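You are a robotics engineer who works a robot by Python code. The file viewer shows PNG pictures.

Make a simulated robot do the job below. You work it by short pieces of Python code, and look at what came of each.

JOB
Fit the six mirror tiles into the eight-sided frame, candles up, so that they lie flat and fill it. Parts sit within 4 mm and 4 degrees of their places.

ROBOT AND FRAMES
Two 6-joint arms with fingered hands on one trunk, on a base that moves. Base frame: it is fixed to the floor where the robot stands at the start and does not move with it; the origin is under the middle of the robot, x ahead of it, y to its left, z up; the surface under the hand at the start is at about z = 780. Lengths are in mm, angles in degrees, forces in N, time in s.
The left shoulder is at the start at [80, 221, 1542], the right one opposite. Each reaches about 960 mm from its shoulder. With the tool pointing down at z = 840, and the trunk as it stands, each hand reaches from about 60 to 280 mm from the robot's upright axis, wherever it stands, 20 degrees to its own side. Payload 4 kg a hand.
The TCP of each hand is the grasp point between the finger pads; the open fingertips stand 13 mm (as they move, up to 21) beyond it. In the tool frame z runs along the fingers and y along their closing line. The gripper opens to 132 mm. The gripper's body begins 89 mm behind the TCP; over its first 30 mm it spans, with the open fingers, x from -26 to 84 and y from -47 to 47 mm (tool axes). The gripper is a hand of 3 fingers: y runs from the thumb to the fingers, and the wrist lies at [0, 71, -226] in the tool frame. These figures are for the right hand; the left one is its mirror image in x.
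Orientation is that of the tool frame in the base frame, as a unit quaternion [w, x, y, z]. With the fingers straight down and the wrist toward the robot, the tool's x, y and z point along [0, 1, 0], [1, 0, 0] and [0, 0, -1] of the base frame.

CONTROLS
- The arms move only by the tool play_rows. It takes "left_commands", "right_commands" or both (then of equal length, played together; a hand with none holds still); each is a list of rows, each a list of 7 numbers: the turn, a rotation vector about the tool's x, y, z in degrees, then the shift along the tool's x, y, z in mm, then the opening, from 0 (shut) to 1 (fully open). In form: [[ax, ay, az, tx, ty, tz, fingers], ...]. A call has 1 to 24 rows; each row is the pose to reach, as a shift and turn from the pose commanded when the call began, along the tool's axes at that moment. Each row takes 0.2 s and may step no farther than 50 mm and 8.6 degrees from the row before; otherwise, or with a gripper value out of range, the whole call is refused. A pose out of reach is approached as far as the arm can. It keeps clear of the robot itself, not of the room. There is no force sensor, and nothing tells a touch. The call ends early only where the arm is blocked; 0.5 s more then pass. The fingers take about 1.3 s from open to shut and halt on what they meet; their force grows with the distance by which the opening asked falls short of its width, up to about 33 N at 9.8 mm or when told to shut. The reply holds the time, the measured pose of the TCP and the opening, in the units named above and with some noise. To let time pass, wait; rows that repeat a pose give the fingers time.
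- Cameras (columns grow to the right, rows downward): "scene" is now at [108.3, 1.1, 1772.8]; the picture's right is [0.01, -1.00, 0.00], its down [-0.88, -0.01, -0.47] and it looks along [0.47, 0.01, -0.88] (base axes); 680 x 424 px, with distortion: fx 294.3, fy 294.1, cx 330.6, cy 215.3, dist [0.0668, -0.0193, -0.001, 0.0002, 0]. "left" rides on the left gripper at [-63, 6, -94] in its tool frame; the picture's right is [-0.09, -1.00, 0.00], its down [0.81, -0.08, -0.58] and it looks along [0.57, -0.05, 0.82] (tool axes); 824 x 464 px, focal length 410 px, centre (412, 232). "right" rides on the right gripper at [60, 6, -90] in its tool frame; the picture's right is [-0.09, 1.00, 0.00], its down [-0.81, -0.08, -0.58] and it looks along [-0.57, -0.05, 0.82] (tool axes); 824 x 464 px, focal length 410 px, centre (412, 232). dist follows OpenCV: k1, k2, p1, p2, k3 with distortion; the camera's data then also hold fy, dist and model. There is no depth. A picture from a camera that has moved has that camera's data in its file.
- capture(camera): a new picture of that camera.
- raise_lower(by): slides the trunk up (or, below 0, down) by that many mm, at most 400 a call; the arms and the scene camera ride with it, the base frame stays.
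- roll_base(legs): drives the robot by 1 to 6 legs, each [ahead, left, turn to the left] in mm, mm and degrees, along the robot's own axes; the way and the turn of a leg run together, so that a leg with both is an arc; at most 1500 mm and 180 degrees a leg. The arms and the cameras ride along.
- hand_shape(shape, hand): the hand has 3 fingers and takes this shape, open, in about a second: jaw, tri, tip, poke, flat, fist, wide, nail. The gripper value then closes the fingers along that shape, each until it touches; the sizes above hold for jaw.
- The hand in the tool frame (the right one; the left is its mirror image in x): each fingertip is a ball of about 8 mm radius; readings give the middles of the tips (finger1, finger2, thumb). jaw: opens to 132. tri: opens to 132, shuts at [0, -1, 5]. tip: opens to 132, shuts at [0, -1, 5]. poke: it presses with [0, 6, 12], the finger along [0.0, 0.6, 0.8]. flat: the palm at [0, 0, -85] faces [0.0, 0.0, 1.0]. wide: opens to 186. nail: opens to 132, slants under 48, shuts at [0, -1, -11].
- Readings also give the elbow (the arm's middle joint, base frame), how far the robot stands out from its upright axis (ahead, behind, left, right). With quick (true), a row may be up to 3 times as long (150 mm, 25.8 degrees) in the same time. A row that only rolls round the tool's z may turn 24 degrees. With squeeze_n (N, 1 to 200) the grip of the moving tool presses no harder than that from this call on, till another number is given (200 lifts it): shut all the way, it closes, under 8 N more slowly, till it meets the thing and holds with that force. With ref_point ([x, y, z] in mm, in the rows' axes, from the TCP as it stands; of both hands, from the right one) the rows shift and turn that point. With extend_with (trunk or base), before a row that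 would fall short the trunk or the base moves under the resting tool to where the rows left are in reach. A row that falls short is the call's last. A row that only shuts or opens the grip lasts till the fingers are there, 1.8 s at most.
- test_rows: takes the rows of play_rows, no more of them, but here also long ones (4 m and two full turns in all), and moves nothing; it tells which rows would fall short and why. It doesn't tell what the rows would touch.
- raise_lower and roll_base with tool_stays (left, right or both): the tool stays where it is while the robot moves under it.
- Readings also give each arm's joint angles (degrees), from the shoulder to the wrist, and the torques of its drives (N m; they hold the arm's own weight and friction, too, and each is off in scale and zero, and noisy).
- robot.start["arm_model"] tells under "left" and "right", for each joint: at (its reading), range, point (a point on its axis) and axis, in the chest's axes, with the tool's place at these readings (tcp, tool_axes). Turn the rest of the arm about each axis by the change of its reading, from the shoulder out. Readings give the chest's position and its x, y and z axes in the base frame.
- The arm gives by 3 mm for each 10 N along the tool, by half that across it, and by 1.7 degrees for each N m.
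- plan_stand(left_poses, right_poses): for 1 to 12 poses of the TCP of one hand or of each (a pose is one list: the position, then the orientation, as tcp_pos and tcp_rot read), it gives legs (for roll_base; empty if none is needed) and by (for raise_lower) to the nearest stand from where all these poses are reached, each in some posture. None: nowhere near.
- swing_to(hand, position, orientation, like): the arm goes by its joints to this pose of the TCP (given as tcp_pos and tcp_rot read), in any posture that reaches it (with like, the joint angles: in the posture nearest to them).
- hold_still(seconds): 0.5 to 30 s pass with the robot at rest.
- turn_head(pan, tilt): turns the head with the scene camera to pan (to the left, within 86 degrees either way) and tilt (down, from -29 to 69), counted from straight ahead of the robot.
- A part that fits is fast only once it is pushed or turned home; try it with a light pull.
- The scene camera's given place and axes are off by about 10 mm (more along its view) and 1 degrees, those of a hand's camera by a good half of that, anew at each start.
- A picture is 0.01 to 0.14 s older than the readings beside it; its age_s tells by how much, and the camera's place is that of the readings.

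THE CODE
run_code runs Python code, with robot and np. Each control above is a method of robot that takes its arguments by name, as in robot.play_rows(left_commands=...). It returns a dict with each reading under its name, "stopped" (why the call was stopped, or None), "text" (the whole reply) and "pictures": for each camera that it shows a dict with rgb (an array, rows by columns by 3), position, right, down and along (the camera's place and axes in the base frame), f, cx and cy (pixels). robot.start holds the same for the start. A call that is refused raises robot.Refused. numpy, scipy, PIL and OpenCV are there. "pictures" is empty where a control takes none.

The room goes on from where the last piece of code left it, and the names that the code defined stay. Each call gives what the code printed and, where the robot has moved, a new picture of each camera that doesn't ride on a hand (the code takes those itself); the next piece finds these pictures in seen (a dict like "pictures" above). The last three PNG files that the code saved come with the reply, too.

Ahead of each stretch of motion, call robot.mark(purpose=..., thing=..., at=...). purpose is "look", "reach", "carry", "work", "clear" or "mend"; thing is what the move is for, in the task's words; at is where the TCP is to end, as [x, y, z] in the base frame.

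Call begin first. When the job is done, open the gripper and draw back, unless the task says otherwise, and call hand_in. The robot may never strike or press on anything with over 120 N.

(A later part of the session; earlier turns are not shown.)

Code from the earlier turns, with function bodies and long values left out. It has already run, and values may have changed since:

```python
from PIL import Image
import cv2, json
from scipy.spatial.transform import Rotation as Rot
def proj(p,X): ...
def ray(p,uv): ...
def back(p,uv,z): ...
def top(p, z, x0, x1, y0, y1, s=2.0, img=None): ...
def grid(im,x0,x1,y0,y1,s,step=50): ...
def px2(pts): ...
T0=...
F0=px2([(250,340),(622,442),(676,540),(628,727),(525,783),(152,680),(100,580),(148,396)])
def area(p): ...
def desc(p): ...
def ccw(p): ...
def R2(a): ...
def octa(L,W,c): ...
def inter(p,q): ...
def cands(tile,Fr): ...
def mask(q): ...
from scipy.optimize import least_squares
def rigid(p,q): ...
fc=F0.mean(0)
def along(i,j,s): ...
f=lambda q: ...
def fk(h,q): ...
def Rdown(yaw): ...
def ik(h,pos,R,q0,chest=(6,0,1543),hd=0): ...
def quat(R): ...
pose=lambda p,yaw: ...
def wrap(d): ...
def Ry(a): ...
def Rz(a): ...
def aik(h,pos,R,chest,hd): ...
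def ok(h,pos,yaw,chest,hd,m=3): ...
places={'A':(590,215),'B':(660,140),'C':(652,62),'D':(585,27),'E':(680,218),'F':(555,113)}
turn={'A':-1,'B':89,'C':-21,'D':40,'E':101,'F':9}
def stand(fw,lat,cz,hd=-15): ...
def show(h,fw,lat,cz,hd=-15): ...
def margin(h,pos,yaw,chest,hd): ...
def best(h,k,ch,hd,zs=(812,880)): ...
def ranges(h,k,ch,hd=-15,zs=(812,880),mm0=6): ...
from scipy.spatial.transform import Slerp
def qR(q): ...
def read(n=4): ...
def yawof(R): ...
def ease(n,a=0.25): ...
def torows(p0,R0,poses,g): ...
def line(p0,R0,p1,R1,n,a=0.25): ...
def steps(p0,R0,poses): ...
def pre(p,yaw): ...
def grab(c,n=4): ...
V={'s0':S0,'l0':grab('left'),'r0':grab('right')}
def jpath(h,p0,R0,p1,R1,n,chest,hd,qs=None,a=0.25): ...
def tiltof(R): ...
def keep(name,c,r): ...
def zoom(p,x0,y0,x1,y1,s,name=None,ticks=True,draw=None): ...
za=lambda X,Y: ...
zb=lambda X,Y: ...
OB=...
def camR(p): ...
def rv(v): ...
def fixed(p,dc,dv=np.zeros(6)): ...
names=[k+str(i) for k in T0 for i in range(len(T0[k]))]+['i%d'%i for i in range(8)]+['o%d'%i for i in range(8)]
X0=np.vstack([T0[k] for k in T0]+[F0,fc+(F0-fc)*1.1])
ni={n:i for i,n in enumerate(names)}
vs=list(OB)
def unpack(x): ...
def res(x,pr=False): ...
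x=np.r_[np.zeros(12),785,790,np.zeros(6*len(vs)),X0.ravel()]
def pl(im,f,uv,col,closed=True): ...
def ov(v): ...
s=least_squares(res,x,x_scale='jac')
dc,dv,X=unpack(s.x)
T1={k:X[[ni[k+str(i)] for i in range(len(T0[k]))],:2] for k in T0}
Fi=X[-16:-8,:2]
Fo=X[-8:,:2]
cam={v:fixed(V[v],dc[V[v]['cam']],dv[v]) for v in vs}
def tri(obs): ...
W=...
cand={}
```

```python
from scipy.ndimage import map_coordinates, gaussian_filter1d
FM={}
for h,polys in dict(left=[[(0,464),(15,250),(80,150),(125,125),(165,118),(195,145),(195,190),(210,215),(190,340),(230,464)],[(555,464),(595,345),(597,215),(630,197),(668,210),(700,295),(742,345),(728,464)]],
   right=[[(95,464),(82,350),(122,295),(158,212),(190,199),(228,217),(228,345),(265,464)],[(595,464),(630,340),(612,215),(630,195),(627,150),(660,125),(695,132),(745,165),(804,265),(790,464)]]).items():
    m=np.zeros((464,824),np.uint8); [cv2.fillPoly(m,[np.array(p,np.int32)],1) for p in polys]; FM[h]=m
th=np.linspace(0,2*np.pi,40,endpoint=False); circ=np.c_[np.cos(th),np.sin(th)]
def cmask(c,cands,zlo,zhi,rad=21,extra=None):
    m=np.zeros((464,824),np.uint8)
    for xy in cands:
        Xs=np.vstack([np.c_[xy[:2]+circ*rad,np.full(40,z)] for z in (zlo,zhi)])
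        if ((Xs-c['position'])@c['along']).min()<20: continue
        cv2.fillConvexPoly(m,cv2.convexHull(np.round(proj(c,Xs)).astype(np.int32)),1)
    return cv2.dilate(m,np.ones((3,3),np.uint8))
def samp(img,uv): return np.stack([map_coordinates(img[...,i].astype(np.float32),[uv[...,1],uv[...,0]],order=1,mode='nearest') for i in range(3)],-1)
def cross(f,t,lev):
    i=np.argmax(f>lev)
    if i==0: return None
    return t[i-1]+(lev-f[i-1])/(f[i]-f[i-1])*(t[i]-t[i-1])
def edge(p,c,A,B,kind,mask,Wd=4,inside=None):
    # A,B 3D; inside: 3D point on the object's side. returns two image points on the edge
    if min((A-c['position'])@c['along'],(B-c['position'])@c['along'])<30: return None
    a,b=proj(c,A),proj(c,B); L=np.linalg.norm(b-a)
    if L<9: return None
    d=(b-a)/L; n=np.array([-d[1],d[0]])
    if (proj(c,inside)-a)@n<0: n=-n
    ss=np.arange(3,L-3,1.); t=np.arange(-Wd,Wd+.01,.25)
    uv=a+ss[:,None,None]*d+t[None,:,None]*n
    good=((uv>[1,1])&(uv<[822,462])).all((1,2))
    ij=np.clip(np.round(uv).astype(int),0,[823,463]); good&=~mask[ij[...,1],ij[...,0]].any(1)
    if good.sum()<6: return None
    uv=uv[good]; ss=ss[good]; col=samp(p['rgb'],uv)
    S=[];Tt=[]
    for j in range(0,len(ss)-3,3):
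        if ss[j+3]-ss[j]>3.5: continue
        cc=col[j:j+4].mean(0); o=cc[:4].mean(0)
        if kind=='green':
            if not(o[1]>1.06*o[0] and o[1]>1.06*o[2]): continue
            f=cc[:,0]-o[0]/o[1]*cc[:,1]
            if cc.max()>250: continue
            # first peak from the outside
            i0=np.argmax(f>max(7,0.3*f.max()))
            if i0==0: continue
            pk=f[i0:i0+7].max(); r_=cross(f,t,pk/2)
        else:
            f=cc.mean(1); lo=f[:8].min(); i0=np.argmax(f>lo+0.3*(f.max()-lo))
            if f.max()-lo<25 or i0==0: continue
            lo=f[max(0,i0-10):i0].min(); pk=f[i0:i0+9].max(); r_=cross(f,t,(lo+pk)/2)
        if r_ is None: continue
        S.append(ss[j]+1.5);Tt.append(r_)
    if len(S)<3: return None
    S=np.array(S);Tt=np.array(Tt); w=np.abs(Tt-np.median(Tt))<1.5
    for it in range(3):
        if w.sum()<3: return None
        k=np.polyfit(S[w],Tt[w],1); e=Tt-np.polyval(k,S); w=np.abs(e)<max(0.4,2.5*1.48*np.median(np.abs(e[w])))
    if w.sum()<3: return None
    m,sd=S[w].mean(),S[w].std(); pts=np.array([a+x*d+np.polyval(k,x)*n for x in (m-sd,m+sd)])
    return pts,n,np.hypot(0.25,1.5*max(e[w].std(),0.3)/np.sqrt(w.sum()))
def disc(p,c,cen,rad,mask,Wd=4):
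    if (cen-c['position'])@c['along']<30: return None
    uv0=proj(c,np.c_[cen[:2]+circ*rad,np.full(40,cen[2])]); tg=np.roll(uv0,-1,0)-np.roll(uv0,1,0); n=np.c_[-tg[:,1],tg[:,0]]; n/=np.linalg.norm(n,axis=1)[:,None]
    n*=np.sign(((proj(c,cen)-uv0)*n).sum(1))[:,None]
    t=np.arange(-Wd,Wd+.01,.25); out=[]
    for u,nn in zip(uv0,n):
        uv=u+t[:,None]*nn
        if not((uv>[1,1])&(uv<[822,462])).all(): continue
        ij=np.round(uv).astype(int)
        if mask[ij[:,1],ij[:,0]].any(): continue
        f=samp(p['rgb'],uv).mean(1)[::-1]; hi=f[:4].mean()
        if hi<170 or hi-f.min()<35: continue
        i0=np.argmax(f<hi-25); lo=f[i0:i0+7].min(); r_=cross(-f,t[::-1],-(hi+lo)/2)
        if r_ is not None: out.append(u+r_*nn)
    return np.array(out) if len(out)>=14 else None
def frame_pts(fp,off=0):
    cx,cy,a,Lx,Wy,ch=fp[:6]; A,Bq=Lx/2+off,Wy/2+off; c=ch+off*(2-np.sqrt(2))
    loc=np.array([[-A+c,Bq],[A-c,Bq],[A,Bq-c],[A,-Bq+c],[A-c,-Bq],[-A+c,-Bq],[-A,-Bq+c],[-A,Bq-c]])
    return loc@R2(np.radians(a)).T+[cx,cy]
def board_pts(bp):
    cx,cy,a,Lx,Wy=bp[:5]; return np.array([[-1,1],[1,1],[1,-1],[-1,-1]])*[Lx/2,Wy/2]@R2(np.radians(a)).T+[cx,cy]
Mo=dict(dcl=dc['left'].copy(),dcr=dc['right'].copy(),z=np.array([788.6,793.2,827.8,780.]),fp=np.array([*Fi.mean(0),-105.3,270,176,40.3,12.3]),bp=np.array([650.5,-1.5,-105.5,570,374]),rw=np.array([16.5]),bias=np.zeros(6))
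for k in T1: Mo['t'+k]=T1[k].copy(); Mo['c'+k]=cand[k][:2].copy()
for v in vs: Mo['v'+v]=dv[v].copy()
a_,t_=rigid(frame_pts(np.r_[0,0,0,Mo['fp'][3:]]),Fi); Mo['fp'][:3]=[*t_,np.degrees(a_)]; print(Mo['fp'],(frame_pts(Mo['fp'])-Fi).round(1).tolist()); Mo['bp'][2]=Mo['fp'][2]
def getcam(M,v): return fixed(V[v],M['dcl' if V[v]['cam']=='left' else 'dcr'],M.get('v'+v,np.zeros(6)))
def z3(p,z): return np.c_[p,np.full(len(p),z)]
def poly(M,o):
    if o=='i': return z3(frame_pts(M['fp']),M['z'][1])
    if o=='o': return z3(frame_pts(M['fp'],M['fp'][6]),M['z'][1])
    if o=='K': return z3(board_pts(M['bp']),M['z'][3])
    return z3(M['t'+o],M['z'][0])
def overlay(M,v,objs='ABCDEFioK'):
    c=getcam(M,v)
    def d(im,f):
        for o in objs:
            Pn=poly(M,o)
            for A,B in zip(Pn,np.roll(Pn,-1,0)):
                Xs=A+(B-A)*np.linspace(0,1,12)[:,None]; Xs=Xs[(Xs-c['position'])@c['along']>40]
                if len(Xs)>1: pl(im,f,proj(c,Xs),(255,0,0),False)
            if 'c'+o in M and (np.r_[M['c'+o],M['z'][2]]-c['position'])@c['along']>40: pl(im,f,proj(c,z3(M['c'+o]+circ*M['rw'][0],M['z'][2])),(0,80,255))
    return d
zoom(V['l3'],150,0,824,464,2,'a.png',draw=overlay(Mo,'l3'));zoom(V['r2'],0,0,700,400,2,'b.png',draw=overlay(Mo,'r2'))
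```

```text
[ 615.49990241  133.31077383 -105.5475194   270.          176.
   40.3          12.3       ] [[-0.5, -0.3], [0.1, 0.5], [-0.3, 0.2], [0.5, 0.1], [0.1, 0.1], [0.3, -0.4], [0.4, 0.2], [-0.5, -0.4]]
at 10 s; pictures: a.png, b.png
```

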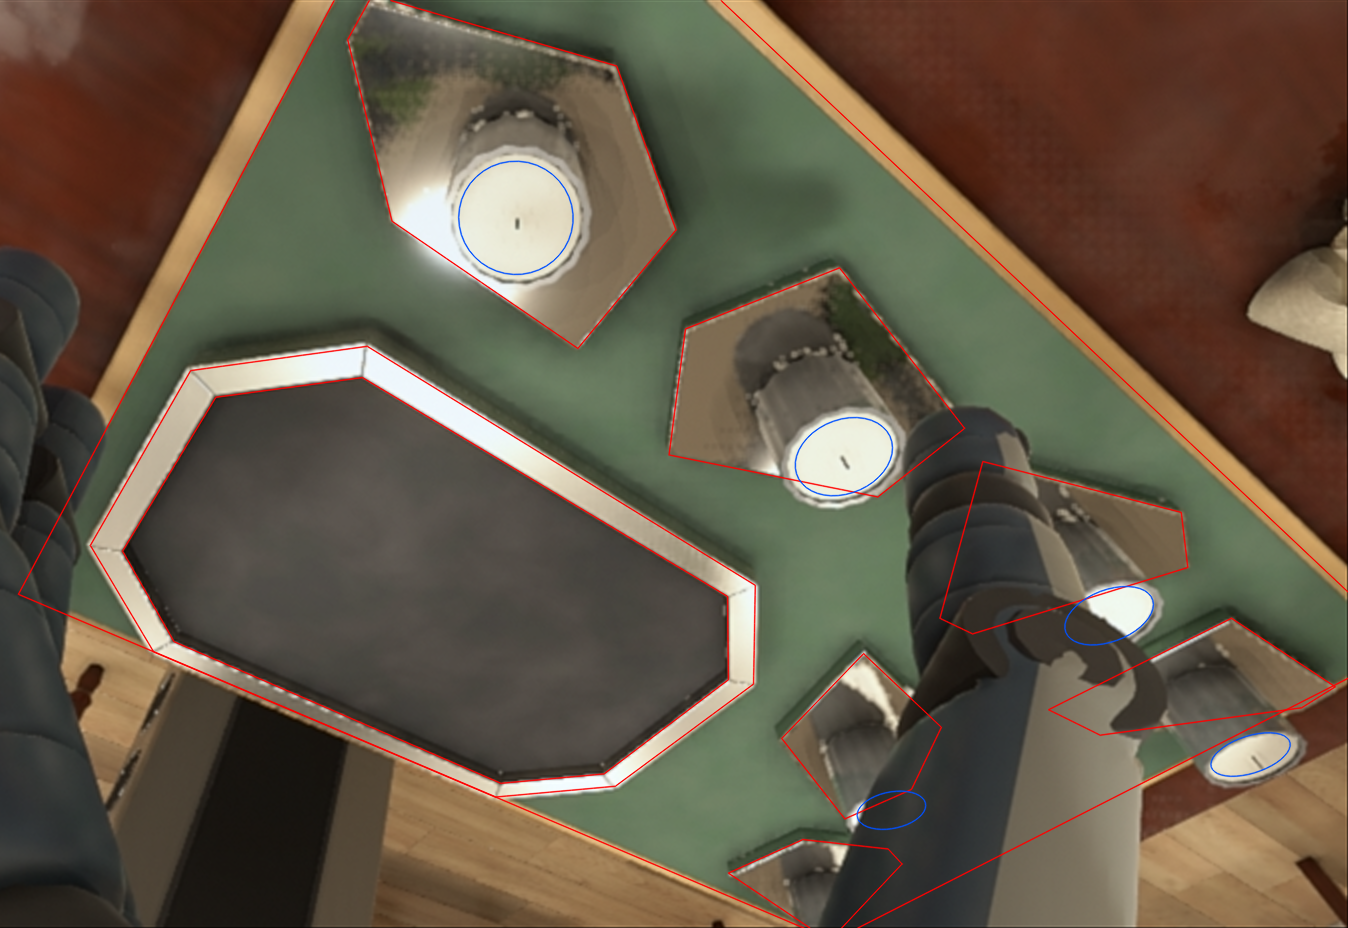

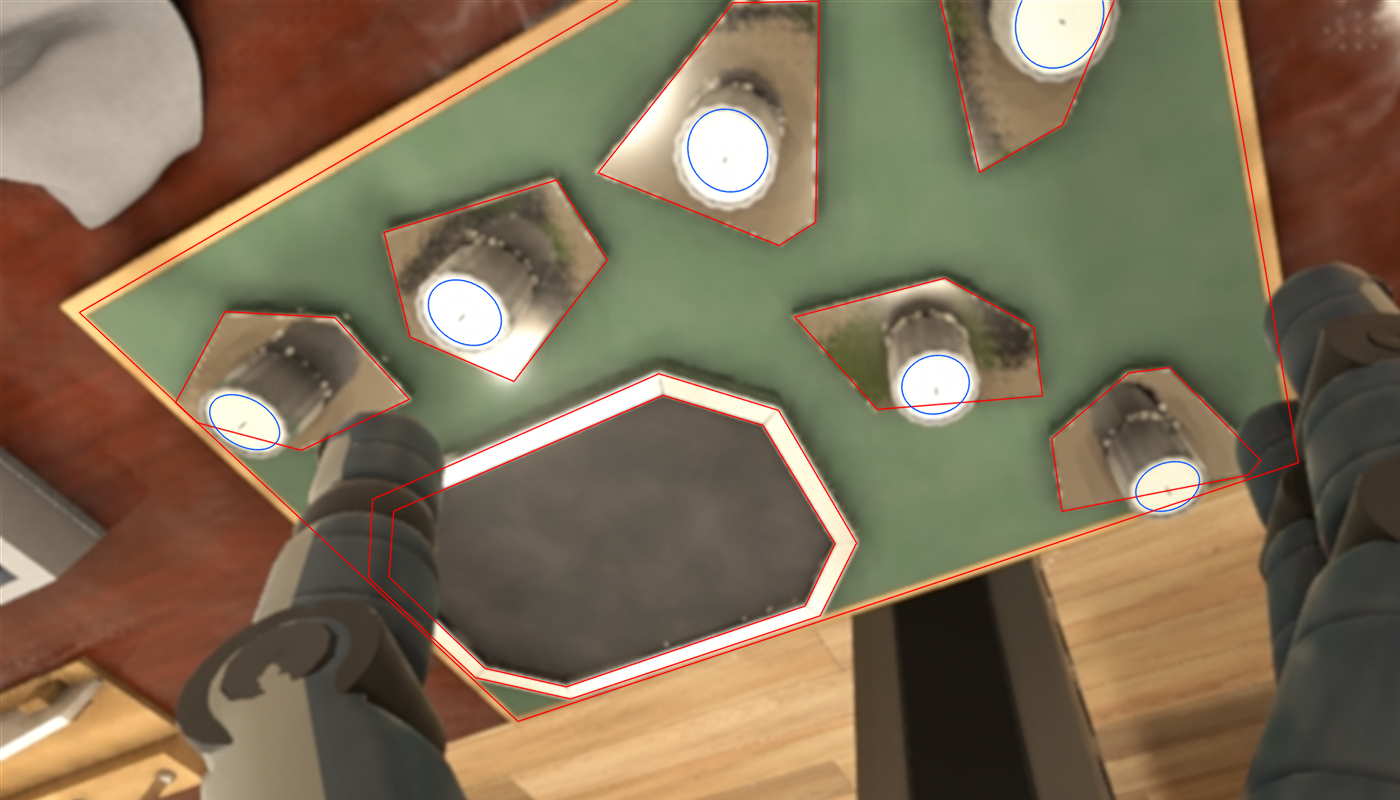

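```python
Mo['rw'][0]=18.3; Mo['bp'][4]=365; Mo['bp'][3]=568
def polymask(c,Pn,dil=3):
    m=np.zeros((464,824),np.uint8)
    Xs=np.vstack([A+(B-A)*np.linspace(0,1,30)[:,None] for A,B in zip(Pn,np.roll(Pn,-1,0))]); Xs=Xs[(Xs-c['position'])@c['along']>25]
    if len(Xs)>2: cv2.fillConvexPoly(m,cv2.convexHull(np.round(proj(c,Xs)).astype(np.int32)),1)
    return cv2.dilate(m,np.ones((dil,dil),np.uint8))
def measure(M,v,objs='ABCDEFioK',Wd=4,fm=None):
    p=V[v]; c=getcam(M,v); fm=FM[p['cam']] if fm is None else fm
    cs=[M['c'+k] for k in 'ABCDEF' if k in objs]
    mask=fm|cmask(c,cs,M['z'][0],M['z'][2]+1,22)
    out=[]
    for o in objs:
        Pn=poly(M,o); cen=Pn.mean(0); mk=mask
        if o=='K':
            mk=mask|polymask(c,poly(M,'o'))
            for k in 'ABCDEF':
                if k in objs: mk=mk|polymask(c,poly(M,k))
        for i in range(len(Pn)):
            A,B=Pn[i],Pn[(i+1)%len(Pn)]
            if o=='K':
                for u in np.arange(0,1,.25):
                    a,b=A+(B-A)*u,A+(B-A)*(u+.25); mid=(a+b)/2
                    e=edge(p,c,a,b,'green',mk,Wd,mid+(mid-cen)*.03)
                    if e: out.append(('e',v,o,i,*e))
                continue
            mid=(A+B)/2
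            e=edge(p,c,A,B,'lum' if o in 'io' else 'green',mk,Wd,mid+(cen-mid)*(-.1 if o=='i' else .1))
            if e: out.append(('e',v,o,i,*e))
        if 'c'+o in M:
            d=disc(p,c,np.r_[M['c'+o],M['z'][2]],M['rw'][0],fm,Wd)
            if d is not None: out.append(('d',v,o,d))
    return out
def resid(M,obs,views,det=False):
    cams={v:getcam(M,v) for v in views}; PP={}; out=[];D=[]
    for ob in obs:
        v,o=ob[1],ob[2]; c=cams[v]; h=0 if c['cam']=='left' else 3
        if ob[0]=='e':
            if o not in PP: PP[o]=poly(M,o)
            Pn=PP[o]; i=ob[3]; A,B=Pn[i]-c['position'],Pn[(i+1)%len(Pn)]-c['position']
            N=np.array([A[1]*B[2]-A[2]*B[1],A[2]*B[0]-A[0]*B[2],A[0]*B[1]-A[1]*B[0]]); l=np.array([N@c['right'],N@c['down'],N@c['along']*c['f']]); l/=np.hypot(l[0],l[1]); l*=np.sign(l[:2]@ob[5])
            e=(ob[4]-[c['cx'],c['cy']])@l[:2]+l[2]+M['bias'][h+(1 if o in 'io' else 2 if o=='K' else 0)]
            out.append(e/ob[6])
        else:
            xy=(ob[3]-[c['cx'],c['cy']])/c['f']; d=xy[:,:1]*c['right']+xy[:,1:]*c['down']+c['along']; t=(M['z'][2]-c['position'][2])/d[:,2]
            e=(np.linalg.norm(c['position'][:2]+d[:,:2]*t[:,None]-M['c'+o],axis=1)-M['rw'][0])*c['f']/t
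            out.append(e/1.2)
        D.append(e)
    return D if det else np.concatenate(out)
def fit(M,obs,free,prior,nfev=25):
    views=sorted({o[1] for o in obs}); sh=[M[k].shape for k in free]; ix=np.cumsum([0]+[M[k].size for k in free])
    def un(x):
        N=dict(M)
        for k,s_,a,b in zip(free,sh,ix,ix[1:]): N[k]=x[a:b].reshape(s_)
        return N
    def f(x):
        N=un(x); r=resid(N,obs,views); r=np.sign(r)*np.sqrt(2*2.25*(np.sqrt(1+r*r/2.25)-1))
        return np.concatenate([r]+[((N[k]-prior[k][0])/prior[k][1]).ravel() for k in free if k in prior])
    s=least_squares(f,np.concatenate([M[k].ravel() for k in free]),x_scale='jac',max_nfev=nfev,ftol=1e-5)
    sd=np.sqrt(np.diag(np.linalg.pinv(s.jac.T@s.jac)))
    return un(s.x),{k:sd[a:b] for k,a,b in zip(free,ix,ix[1:])}
PR={'dcl':(0,np.array([4,4,8,.6,.6,.6])),'dcr':(0,np.array([4,4,8,.6,.6,.6])),'bias':(0,0.3)}
for v in vs: PR['v'+v]=(0,np.array([.6,.6,.6,.1,.1,.1]))
for k in T1: PR['t'+k]=(T1[k],3.); PR['c'+k]=(cand[k][:2],5.)
import time; t0=time.time()
for it in range(2):
    obs=sum([measure(Mo,v,Wd=5 if it==0 else 4) for v in vs],[])
    Mo,sd=fit(Mo,obs,list(Mo),PR,12); print(len(obs),time.time()-t0)
def report(M,obs):
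    views=sorted({o[1] for o in obs}); D=resid(M,obs,views,True)
    for v in views:
        e=[(o[2]+str(o[3]),d) for o,d in zip(obs,D) if o[1]==v and o[0]=='e']
        print(v,len(e),'rms %.2f'%np.sqrt(np.mean([d**2 for _,d in e])),M.get('v'+v,np.zeros(1)).round(2),[(n,d.round(1).tolist()) for n,d in e if np.abs(d).max()>0.9],[(o[2],round(float(np.sqrt((d**2).mean())),1)) for o,d in zip(obs,D) if o[1]==v and o[0]=='d'])
report(Mo,obs)
np.set_printoptions(suppress=True,linewidth=170)
for k in ['dcl','dcr','z','fp','bp','rw','bias']: print(k,Mo[k].round(2),sd[k].round(2))
for k in T1: print(k,desc(Mo['t'+k]),Mo['c'+k].round(1),sd['t'+k].max().round(1))
```

```text
314 22.689854860305786
316 32.57967185974121
l0 18 rms 0.10 [-0.08  0.15 -0.06 -0.05 -0.06 -0.01] [] [('A', 0.3)]
l1 31 rms 0.20 [ 0.4  -0.07 -0.87  0.03  0.06 -0.03] [] [('C', 0.3), ('D', 0.4), ('F', 0.2)]
l2 52 rms 0.15 [ 0.88  0.09  0.09  0.01 -0.02  0.04] [] [('A', 0.2), ('B', 0.3), ('D', 0.3), ('E', 0.3), ('F', 0.2)]
l3 47 rms 0.19 [-1.03  0.16  0.82 -0.13  0.   -0.  ] [('o4', [-0.8, -1.1])] [('A', 0.6), ('B', 0.3), ('C', 0.4), ('D', 0.5)]
r0 18 rms 0.27 [ 0.01 -0.25  0.5  -0.03  0.04 -0.01] [('F5', [0.8, 1.2])] [('D', 0.2), ('F', 0.2)]
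r1 28 rms 0.48 [ 0.28  0.76 -0.64 -0.04 -0.01  0.  ] [('F0', [2.9, 1.8])] [('E', 0.9), ('F', 0.5)]
r2 48 rms 0.14 [-0.17 -0.79  0.33 -0.02  0.02 -0.01] [] [('A', 0.2), ('B', 0.8), ('C', 0.3), ('D', 0.1), ('E', 0.4), ('F', 0.2)]
r3 45 rms 0.15 [ 0.02 -0.07 -0.17  0.02 -0.01  0.01] [] [('A', 0.4), ('B', 0.2), ('C', 0.2), ('D', 0.1), ('E', 0.2), ('F', 0.4)]
dcl [ 3.86 -1.95 -9.82  0.14  0.22 -0.54] [0.7  1.57 1.84 0.06 0.08 0.09]
dcr [ -0.92  -3.79 -15.65  -0.42  -0.45   0.36] [0.42 1.44 1.95 0.06 0.08 0.09]
z [794.47 798.84 833.98 785.  ] [2.23 2.22 2.24 2.23]
fp [ 614.36  133.51 -105.4   271.69  178.01   40.58   12.39] [0.55 0.39 0.1  0.41 0.3  0.1  0.15]
bp [ 649.92   -0.79 -105.42  569.09  369.41] [0.4  0.32 0.1  0.82 0.58]
rw [18.36] [0.04]
bias [0.7  0.5  0.36 0.95 0.7  0.61] [0.09 0.08 0.13 0.1  0.07 0.14]
A <135> 13.3 <112> 75.1 <129> 56.1 <119> 55.2 <89> 80.1 <135> 55.8  area -7280 [811.7 172.2] 0.8
B <116> 55.8 <110> 91.9 <98> 44.4 <113> 92.6 <103> 54.4  area -7463 [774.6  37.2] 0.6
C <67> 98.3 <135> 35.1 <89> 92.0 <126> 21.6 <123> 91.9  area -6804 [ 745.7 -105.1] 0.5
D <101> 92.2 <91> 19.1 <134> 95.3 <135> 43.1 <79> 89.6  area -6574 [ 698.8 -237.1] 1.1
E <67> 79.3 <136> 55.9 <134> 42.7 <81> 91.6 <122> 74.0  area -6973 [ 600.4 -106.3] 0.5
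F <91> 55.2 <124> 54.5 <135> 22.4 <133> 89.0 <102> 10.5 <135> 106.1  area -7116 [ 470.1 -163.7] 3.0
at 10 s; pictures: none, as the robot has not moved
```

```python
c=getcam(Mo,'l3'); Pi=poly(Mo,'i')
for i,b in [(4,zb(861,904)),(3,zb(1065,888)),(5,zb(218,620)),(6,zb(122,440))]:
    zz=np.arange(780,799,.1); e=np.linalg.norm(proj(c,np.c_[np.tile(Pi[i,:2],(len(zz),1)),zz])-b,axis=1); print(i,zz[e.argmin()].round(1),e.min().round(1))
FE=[('A',4,4),('A',5,5),('A',0,6),('E',0,6),('E',1,7),('E',2,0),('B',2,0),('C',0,0),('C',1,1),('D',1,1),('D',2,2),('D',3,3),('F',4,3),('F',5,4)]
TE=[('A',1,'E',4),('A',2,'B',0),('A',3,'F',0),('E',3,'B',1),('B',3,'C',4),('B',4,'F',1),('C',2,'D',0),('C',3,'F',2),('D',4,'F',3)]
def sd_(Pn,i,pts):
    a,b=Pn[i],Pn[(i+1)%len(Pn)]; d=(b-a)/np.linalg.norm(b-a); return (pts-a)@np.array([-d[1],d[0]])   # + = outside for clockwise polygons
def ends(Pn,i): return Pn[[i,(i+1)%len(Pn)]]
def placed(M,k,ps): return (M['t'+k]-M['c'+k])@R2(np.radians(ps[2])).T+ps[:2]
def gaps(M,Q):
    Fp=frame_pts(M['fp'])
    return np.array([-sd_(Fp,j,ends(Q[k],i)) for k,i,j in FE]),np.array([(sd_(Q[a],i,ends(Q[b],j))[::-1]+sd_(Q[b],j,ends(Q[a],i)))/2 for a,i,b,j in TE])
def layout(M,pr=True):
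    ks='ABCDEF'
    def f(x):
        Q={k:placed(M,k,x[3*i:3*i+3]) for i,k in enumerate(ks)}; gf,gt=gaps(M,Q); return np.r_[(gf-x[18]).ravel(),(gt-x[19]).ravel()]
    s=least_squares(f,np.r_[np.ravel([[*places[k],turn[k]] for k in ks]),2,3],loss='soft_l1',f_scale=0.4)
    G={k:s.x[3*i:3*i+3] for i,k in enumerate(ks)}
    if pr:
        gf,gt=gaps(M,{k:placed(M,k,G[k]) for k in ks}); print('gaps frame/tile',s.x[18:].round(2))
        print([(k+str(i),g.round(1).tolist()) for (k,i,j),g in zip(FE,gf)]); print([(a+b,g.round(1).tolist()) for (a,i,b,j),g in zip(TE,gt)]); print({k:g.round(1).tolist() for k,g in G.items()})
    return G
G=layout(Mo)
im=np.zeros((900,1200,3),np.uint8); f=lambda q:(np.asarray(q)-Mo['fp'][:2])[...,::-1]*-3.5+[600,450]
pl(im,f,frame_pts(Mo['fp']),(255,255,255))
for k in G: pl(im,f,placed(Mo,k,G[k]),(255,200,0)); pl(im,f,G[k][:2]+circ*21,(0,200,255)); cv2.putText(im,k,tuple(map(int,f(G[k][:2]))),0,0.8,(0,255,0),2)
Image.fromarray(im).save('sol.png')
```

```text
4 791.1 0.3
3 791.9 0.1
5 790.7 1.0
6 790.2 2.2
gaps frame/tile [2.38 1.58]
[('A4', [2.2, 2.2]), ('A5', [2.5, 2.3]), ('A0', [2.3, 2.3]), ('E0', [2.3, 2.5]), ('E1', [3.0, 2.3]), ('E2', [2.3, 2.3]), ('B2', [2.1, 2.5]), ('C0', [2.4, 2.4]), ('C1', [2.4, 2.5]), ('D1', [2.3, 2.2]), ('D2', [2.1, 2.5]), ('D3', [2.1, 2.4]), ('F4', [2.7, 2.8]), ('F5', [2.5, 2.3])]
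[('AE', [1.4, 1.8]), ('AB', [1.5, 1.2]), ('AF', [1.6, 1.6]), ('EB', [1.5, 2.0]), ('BC', [1.5, 1.6]), ('BF', [1.8, 1.6]), ('CD', [1.5, 1.5]), ('CF', [1.8, 1.9]), ('DF', [1.7, 0.6])]
{'A': [583.8, 212.3, -0.0], 'B': [647.5, 145.9, 89.9], 'C': [649.4, 66.9, -20.1], 'D': [578.6, 36.1, 39.9], 'E': [670.1, 217.2, 99.8], 'F': [554.7, 111.4, 9.4]}
at 10 s; pictures: sol.png
```

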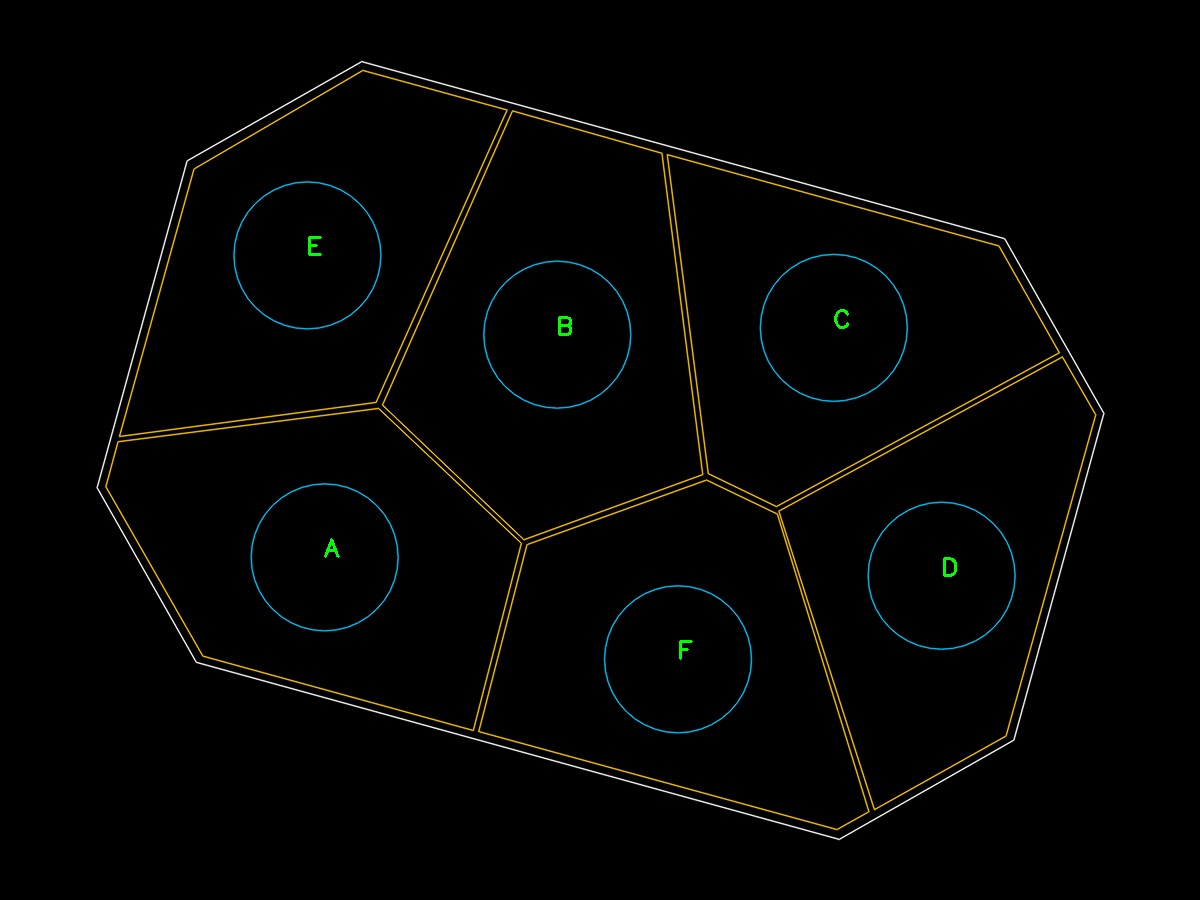

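```python
MT={}
for h in ('left','right'):
    ts=[];Rs=[]
    for v in vs:
        p=V[v]
        if p['cam']!=h or 'r' not in p: continue
        Rt=qR(p['r'][h+'_tcp_rot']); ts.append(Rt.T@(p['position']-p['r'][h+'_tcp_pos'])); Rs.append(Rt.T@camR(p))
    MT[h]=(np.mean(ts,0),Rot.from_matrix(Rs).mean().as_matrix()); print(h,np.round(ts,1).tolist())
def tcp_of(M,v):
    p=V[v]; h=p['cam']; d=M.get('v'+v,np.zeros(6)); Rt=rv(d[3:])@camR(p)@MT[h][1].T
    return p['position']+d[:3]-Rt@MT[h][0],Rt
def brief(r,h):
    print('stopped',r['stopped'],'t',r['clock'],'tcp',r[h+'_tcp_pos'],'yaw %.2f tilt %.2f'%(yawof(qR(r[h+'_tcp_rot'])),tiltof(qR(r[h+'_tcp_rot']))),'w',r[h+'_gripper_width'],'tips',r[h+'_fingertips'],'\n q',r[h+'_joint angles'],'tq',r[h+'_joint torques'],'chest',r['chest position'])
def play(h,p0,R0,poses,g,**kw):
    st=steps(p0,R0,poses); assert st[0]<50 and st[1]<8.6,st
    rows=torows(p0,R0,poses,g)
    t=robot.test_rows(**{h+'_commands':rows})
    if 'every row is in reach' not in t['text']: raise RuntimeError(t['text'])
    r=robot.play_rows(**{h+'_commands':rows},**kw); brief(r,h); return r
p0,R0=tcp_of(Mo,'l3'); print(p0,yawof(R0),tiltof(R0))
tgt=np.r_[Mo['cA'],872]
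robot.mark(purpose='reach',thing='mirror tile A (by its candle)',at=[*map(float,Mo['cA']),824])
r=play('left',p0,R0,line(p0,R0,tgt,Rdown(105),6),np.linspace(.9,.5,6))
keep('l4','left',r)
zoom(V['l4'],0,0,824,464,1.8,'a.png',draw=overlay(Mo,'l4'))
```

```text
left [[-63.6, 4.5, -92.9], [-61.6, 5.1, -93.7], [-64.2, 5.1, -95.7]]
right [[60.5, 6.4, -88.7], [60.1, 4.3, -87.8], [59.4, 7.3, -89.2]]
[817.68499476 177.72351921 967.50541451] 105.22468380170571 0.2784346605600083
stopped None t 11.8 tcp [811.2, 172.7, 870.5] yaw 105.17 tilt 0.26 w 55.9 tips [[-11.5, 37.1, 4.9], [12.0, 36.8, 5.0], [0.3, -35.0, 2.8]] 
 q [2.3, 12.4, 0.0, 84.9, 35.7, -78.3, 116.3] tq [2.86, 12.54, 1.77, 4.2, 0.38, 0.21, 0.17] chest [209.9, 149.8, 1450.0]
at 12 s; pictures: scene, a.png
```

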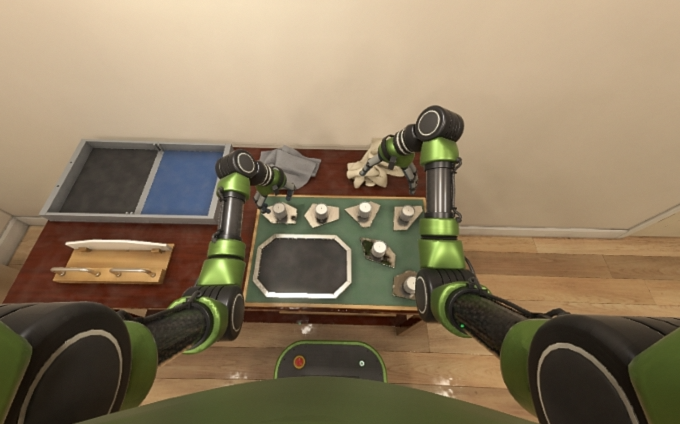

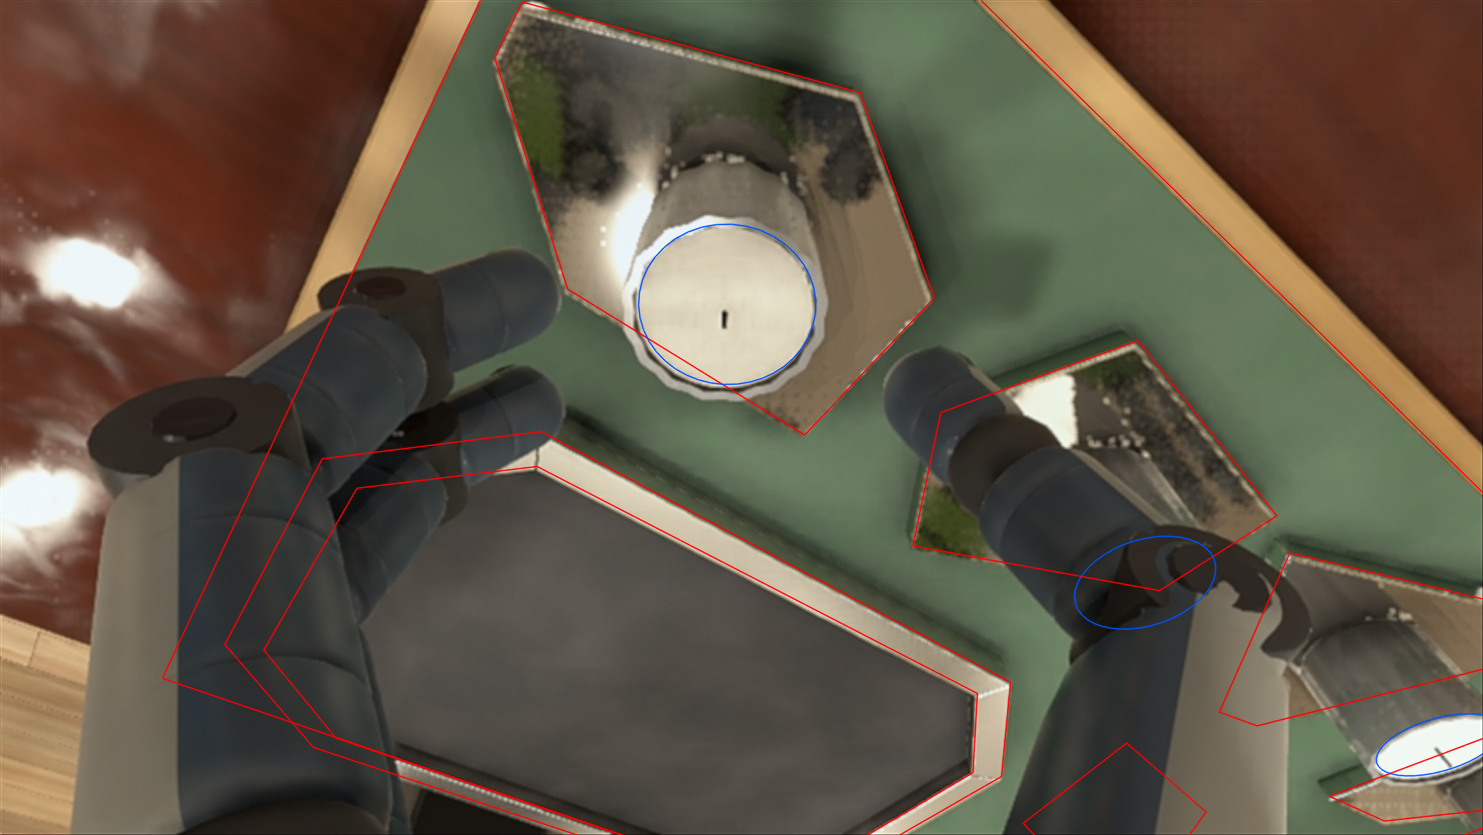

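```python
MT['left']=(np.array([-63.,5.7,-94.]),MT['left'][1]); MT['right']=(np.array([60.,6.,-89.7]),MT['right'][1])
def mk(polys):
    m=np.zeros((464,824),np.uint8); [cv2.fillPoly(m,[np.array(p,np.int32)],1) for p in polys]; return m
FM['left_h']=mk([[(30,464),(42,235),(170,155),(240,138),(300,130),(320,160),(322,240),(262,290),(215,345),(232,464)],[(550,464),(585,355),(535,295),(483,225),(492,192),(530,186),(600,245),(650,285),(735,330),(722,464)]])
def addview(v,objs,fm,Wd=6):
    global Mo
    Mo['v'+v]=np.zeros(6); PR['v'+v]=(0,np.array([.7,.7,.7,.1,.1,.1]))
    for w in (Wd,4):
        ob=measure(Mo,v,objs,w,fm); Mo,_=fit(Mo,ob,['v'+v],PR)
    report(Mo,ob); return ob
obs+=addview('l4','ABCDEFioK',FM['left_h'])
Mo,sd=fit(Mo,obs,list(Mo),PR,6); 
for k in ['dcl','dcr','z','fp','rw','bias','vl4','cA']: print(k,Mo[k].round(2),sd[k].round(2))
def toolplane(v,x,s=6):
    p0,R0=tcp_of(Mo,v); c=getcam(Mo,v)
    ys=np.arange(-100,100,1/s); zs=np.arange(-60,25,1/s); Y,Z=np.meshgrid(ys,zs)
    uv=proj(c,np.stack([np.full_like(Y,x),Y,Z],-1)@R0.T+p0).astype(np.float32)
    im=cv2.remap(V[v]['rgb'],uv[...,0],uv[...,1],cv2.INTER_CUBIC); im=(255*(im/255.)**.7).astype(np.uint8)
    for y in range(-90,100,10):
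        cv2.putText(im,str(y),((y+100)*s-10,12),0,.4,(255,255,0))
        for z in range(-50,25,10): cv2.drawMarker(im,((y+100)*s,(z+60)*s),(255,255,0),0,5); cv2.putText(im,str(z),(0,(z+60)*s+4),0,.4,(255,255,0))
    return im
i1,i2=toolplane('l4',-12),toolplane('l4',0)
cv2.circle(i1,(int(137.1*6),int(64.9*6)),48,(255,0,0)); cv2.circle(i2,(int(65*6),int(62.8*6)),48,(255,0,0))
Image.fromarray(np.vstack([i1,i2])).save('a.png')
print(tcp_of(Mo,'l4')[0])
```

```text
l4 28 rms 0.26 [ 0.63 -0.66 -0.16  0.11 -0.07 -0.02] [] [('A', 0.3), ('C', 1.3)]
dcl [ 4.05 -2.03 -9.68  0.16  0.21 -0.55] [0.69 1.55 1.82 0.05 0.07 0.09]
dcr [ -0.96  -3.84 -15.53  -0.42  -0.44   0.36] [0.42 1.43 1.93 0.06 0.08 0.09]
z [794.39 798.74 833.97 784.93] [2.21 2.21 2.22 2.21]
fp [ 614.36  133.44 -105.39  271.7   178.09   40.59   12.28] [0.54 0.39 0.1  0.39 0.29 0.1  0.14]
rw [18.33] [0.04]
bias [0.67 0.57 0.35 0.91 0.74 0.6 ] [0.07 0.08 0.12 0.08 0.06 0.12]
vl4 [ 0.5  -0.55 -0.12  0.08 -0.06 -0.02] [0.34 0.33 0.34 0.05 0.05 0.05]
cA [811.73 172.08] [0.55 0.5 ]
[811.00901683 172.65202192 871.39206107]
at 12 s; pictures: a.png
```

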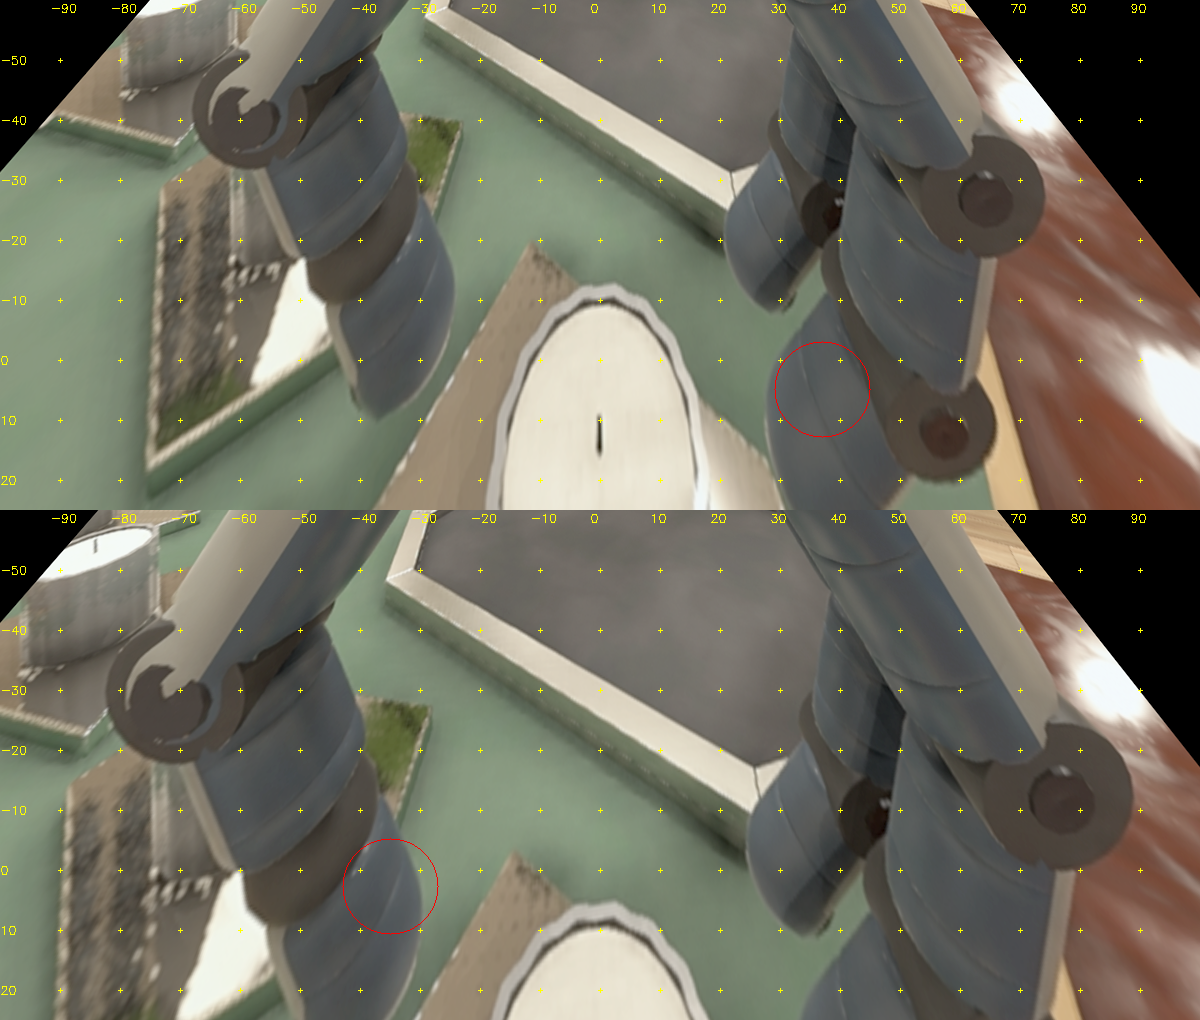

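```python
p0,R0=tcp_of(Mo,'l4'); ZG=826.
tgt=np.r_[Mo['cA'],ZG]
ps=line(p0,R0,tgt,Rdown(105),5,0.35)
r=play('left',p0,R0,ps+[ps[-1]],[.5]*5+[0],squeeze_n=20)
keep('l5','left',r)
zoom(V['l5'],0,0,824,464,1.8,'a.png',draw=overlay(Mo,'l5'))
```

```text
stopped None t 15.3 tcp [811.5, 172.0, 825.3] yaw 104.70 tilt 0.34 w 34.7 tips [[-12.1, 25.1, 4.5], [12.3, 26.9, 4.4], [0.3, -23.1, 3.3]] 
 q [2.0, 13.2, 0.0, 76.2, 36.4, -72.2, 111.5] tq [2.51, 13.73, 2.03, 4.64, 0.4, 0.1, 0.13] chest [210.1, 149.9, 1450.0]
at 15 s; pictures: scene, a.png
```

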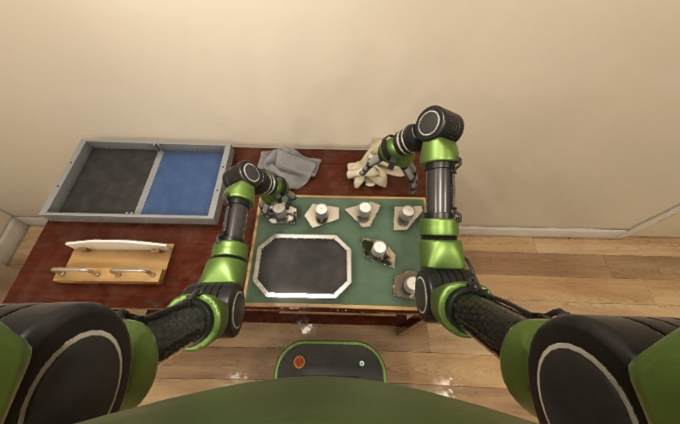

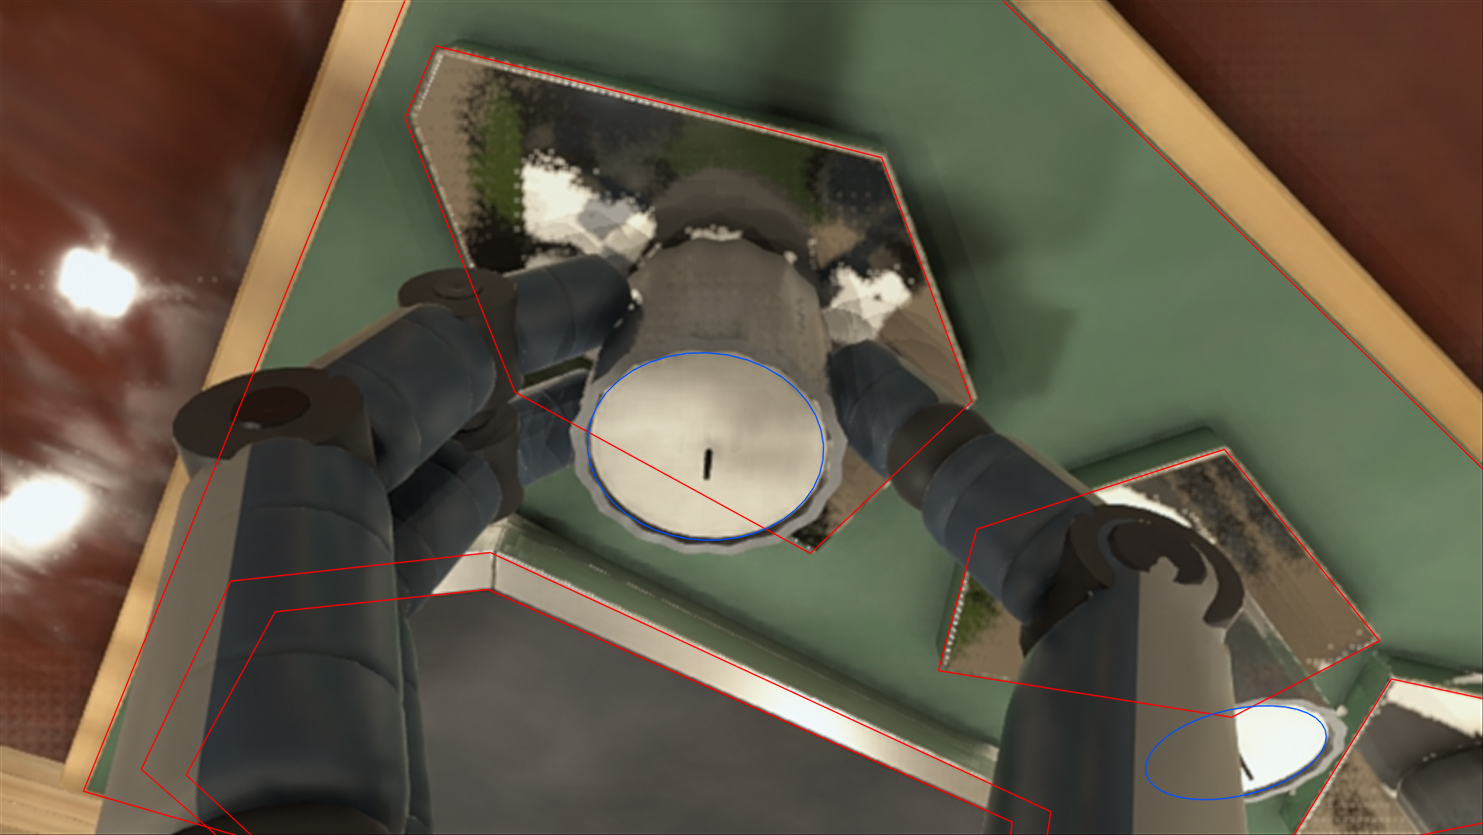

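```python
FM['left_c']=mk([[(70,464),(88,225),(170,195),(218,150),(290,140),(345,135),(365,170),(330,260),(290,290),(245,340),(245,464)],[(542,464),(560,350),(505,295),(455,230),(455,190),(490,182),(555,225),(605,275),(660,280),(698,320),(700,464)]])
def inst(M,o):
    k=o[0]
    if len(o)==1: return np.r_[M['c'+k],M['z'][0]],np.eye(3)
    p=M['p'+o]
    if o[1]=='@': return p[:3],rv([p[3],p[4],0])@Rz(p[5])
    return np.r_[p[:2],M['zp'][0] if o[1]=='!' else M['z'][0]],Rz(p[2])
def poly(M,o):
    if o=='i': return z3(frame_pts(M['fp']),M['z'][1])
    if o=='o': return z3(frame_pts(M['fp'],M['fp'][6]),M['z'][1])
    if o=='K': return z3(board_pts(M['bp']),M['z'][3])
    t,R=inst(M,o); return z3(M['t'+o[0]]-M['c'+o[0]],0)@R.T+t
def wax(M,o):
    t,R=inst(M,o); return t+R[:,2]*(M['z'][2]-M['z'][0])
istile=lambda o:o[0] in 'ABCDEF'
def overlay(M,v,objs):
    c=getcam(M,v)
    def d(im,f):
        for o in objs:
            Pn=poly(M,o)
            for A,B in zip(Pn,np.roll(Pn,-1,0)):
                Xs=A+(B-A)*np.linspace(0,1,12)[:,None]; Xs=Xs[(Xs-c['position'])@c['along']>40]
                if len(Xs)>1: pl(im,f,proj(c,Xs),(255,0,0),False)
            if istile(o) and (wax(M,o)-c['position'])@c['along']>40: w=wax(M,o); pl(im,f,proj(c,z3(w[:2]+circ*M['rw'][0],w[2])),(0,80,255))
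    return d
def measure(M,v,objs,Wd=4,fm=None):
    p=V[v]; c=getcam(M,v); fm=FM[p['cam']] if fm is None else fm
    tl=[o for o in objs if istile(o)]; cm={o:cmask(c,[wax(M,o)],inst(M,o)[0][2],wax(M,o)[2]+1,22) for o in tl}
    held=[o for o in tl if '@' in o]
    hm=np.zeros_like(fm)
    for o in held: Pn=poly(M,o); hm=hm|polymask(c,np.vstack([Pn,Pn-[0,0,10]]),5)|cm[o]
    mask=fm.copy()
    for o in tl: mask|=cm[o]
    out=[]
    for o in objs:
        Pn=poly(M,o); cen=Pn.mean(0); mk_=(fm|cm[o]) if o in held else (mask|hm)
        if o=='K':
            mk_=mk_|polymask(c,poly(M,'o'))
            for k in tl: mk_=mk_|polymask(c,poly(M,k))
        for i in range(len(Pn)):
            A,B=Pn[i],Pn[(i+1)%len(Pn)]
            if o=='K':
                for u in np.arange(0,1,.125):
                    a,b=A+(B-A)*u,A+(B-A)*(u+.125); mid=(a+b)/2
                    e=edge(p,c,a,b,'green',mk_,Wd,mid+(mid-cen)*.03)
                    if e: out.append(('e',v,o,i,*e))
                continue
            mid=(A+B)/2; ins=mid+(cen-mid)*(-.1 if o=='i' else .1); e=None
            if o not in 'io' and '!' not in o: e=edge(p,c,A,B,'green',mk_,Wd,ins)
            if e is None and (o in 'io' or '@' in o or '!' in o): e=edge(p,c,A,B,'lum',mk_,Wd,ins)
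            if e: out.append(('e',v,o,i,*e))
        if istile(o):
            om=fm.copy()
            if o not in held:
                om|=hm
            d=disc(p,c,wax(M,o),M['rw'][0],om,Wd)
            if d is not None: out.append(('d',v,o,d))
    return out
def resid(M,obs,views,det=False):
    cams={v:getcam(M,v) for v in views}; PP={}; out=[];D=[]
    for ob in obs:
        v,o=ob[1],ob[2]; c=cams[v]; h=0 if c['cam']=='left' else 3
        if ob[0]=='e':
            if o not in PP: PP[o]=poly(M,o)
            Pn=PP[o]; i=ob[3]; A,B=Pn[i]-c['position'],Pn[(i+1)%len(Pn)]-c['position']
            N=np.array([A[1]*B[2]-A[2]*B[1],A[2]*B[0]-A[0]*B[2],A[0]*B[1]-A[1]*B[0]]); l=np.array([N@c['right'],N@c['down'],N@c['along']*c['f']]); l/=np.hypot(l[0],l[1]); l*=np.sign(l[:2]@ob[5])
            e=(ob[4]-[c['cx'],c['cy']])@l[:2]+l[2]+M['bias'][h+(1 if o in 'io' else 2 if o=='K' else 0)]
            out.append(e/ob[6])
        else:
            w=wax(M,o); xy=(ob[3]-[c['cx'],c['cy']])/c['f']; d=xy[:,:1]*c['right']+xy[:,1:]*c['down']+c['along']; t=(w[2]-c['position'][2])/d[:,2]
            e=(np.linalg.norm(c['position'][:2]+d[:,:2]*t[:,None]-w[:2],axis=1)-M['rw'][0])*c['f']/t
            out.append(e/1.5)
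        D.append(e)
    return D if det else np.concatenate(out)
def addview(v,objs,fm,free=(),Wd=6):
    global Mo
    Mo['v'+v]=np.zeros(6); PR['v'+v]=(0,np.array([.7,.7,.7,.1,.1,.1]))
    for w in (Wd,4,4):
        ob=measure(Mo,v,objs,w,fm); Mo,sd=fit(Mo,ob,['v'+v,*free],PR)
    report(Mo,ob)
    for k in free: print(k,Mo[k].round(2),sd[k].round(2))
    return ob
Mo['pA~']=np.r_[Mo['cA'],0]; PR['pA~']=(Mo['pA~'].copy(),3.)
obs+=addview('l5',['A~',*'BCDEFioK'],FM['left_c'],['pA~'])
def inhand(v,o):
    p,R=tcp_of(Mo,v); t,Rt=inst(Mo,o); return R.T@(t-p),R.T@Rt
def tcp_for(ih,xy,th,z):
    Rt=Rz(th); R=Rt@ih[1].T; return np.r_[xy,z]-R@ih[0],R
ih=inhand('l5','A~'); print(ih[0])
def carry(p0,R0,p1,R1,zc,n):
    # up, across, down as one rounded path
    sl=Slerp([0,1],Rot.from_matrix([R0,R1])); out=[]
    sm=lambda u:(lambda x:x*x*(3-2*x))(np.clip(u,0,1))
    nu=max(3,int(np.ceil((zc-p0[2])/16))); nd=max(2,int(np.ceil((zc-p1[2])/13))); i0=nu*0.55; i1=n-nd*0.6
    E=np.r_[0,ease(200,.25)]
    for i in range(1,n+1):
        s=float(np.interp((i-i0)/(i1-i0),np.linspace(0,1,201),E))
        z=p0[2]+(zc-p0[2])*sm(i/nu)-(zc-p1[2])*sm((i-(n-nd))/nd)
        out.append((np.r_[p0[:2]+(p1[:2]-p0[:2])*s,z],sl(min(s,1)).as_matrix()))
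    return out
G=layout(Mo,False); Mo['zp']=np.array([799.5])
p0,R0=tcp_of(Mo,'l5'); p1,R1=tcp_for(ih,G['A'][:2],G['A'][2],Mo['z'][0]+22)
print(p1,yawof(R1),tiltof(R1))
robot.mark(purpose='carry',thing='mirror tile A',at=[float(p1[0]),float(p1[1]),831])
r=play('left',p0,R0,carry(p0,R0,p1,R1,866,12),0)
keep('l6','left',r)
def guess(v,k,ih):
    p,R=tcp_of(Mo,v); t=p+R@ih[0]; Rt=R@ih[1]; o=k+'@'+v; yaw=np.degrees(np.arctan2(Rt[1,0],Rt[0,0])); w=np.degrees(Rot.from_matrix(Rt@Rz(-yaw)).as_rotvec())
    Mo['p'+o]=np.r_[t,w[:2],yaw]; PR['p'+o]=(Mo['p'+o].copy(),np.array([2,2,1,1.5,1.5,2])); return o
o=guess('l6','A',ih)
zoom(V['l6'],0,0,824,464,1.8,'a.png',draw=overlay(Mo,'l6',[o,*'BCDEFioK']))
```

```text
l5 20 rms 0.30 [-0.46  0.85  0.59 -0.02  0.01 -0.01] [] [('A~', 1.1), ('B', 1.4)]
pA~ [811.82 172.1    0.48] [0.06 0.06 0.09]
[-0.15494447  0.06950368 30.3608583 ]
[583.83695686 212.01414279 846.7518048 ] 104.3086980722687 0.24393158977804227
stopped None t 18.2 tcp [581.7, 211.3, 846.8] yaw 104.36 tilt 0.41 w 33.7 tips [[-11.6, 21.4, 3.7], [12.3, 27.7, 6.3], [0.3, -23.1, 3.3]] 
 q [-1.0, -22.7, 0.0, 116.4, 35.0, -74.4, 116.4] tq [2.17, 2.32, 1.7, 5.09, 0.49, 0.31, 0.17] chest [207.4, 149.7, 1450.6]
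at 18 s; pictures: scene, a.png
```

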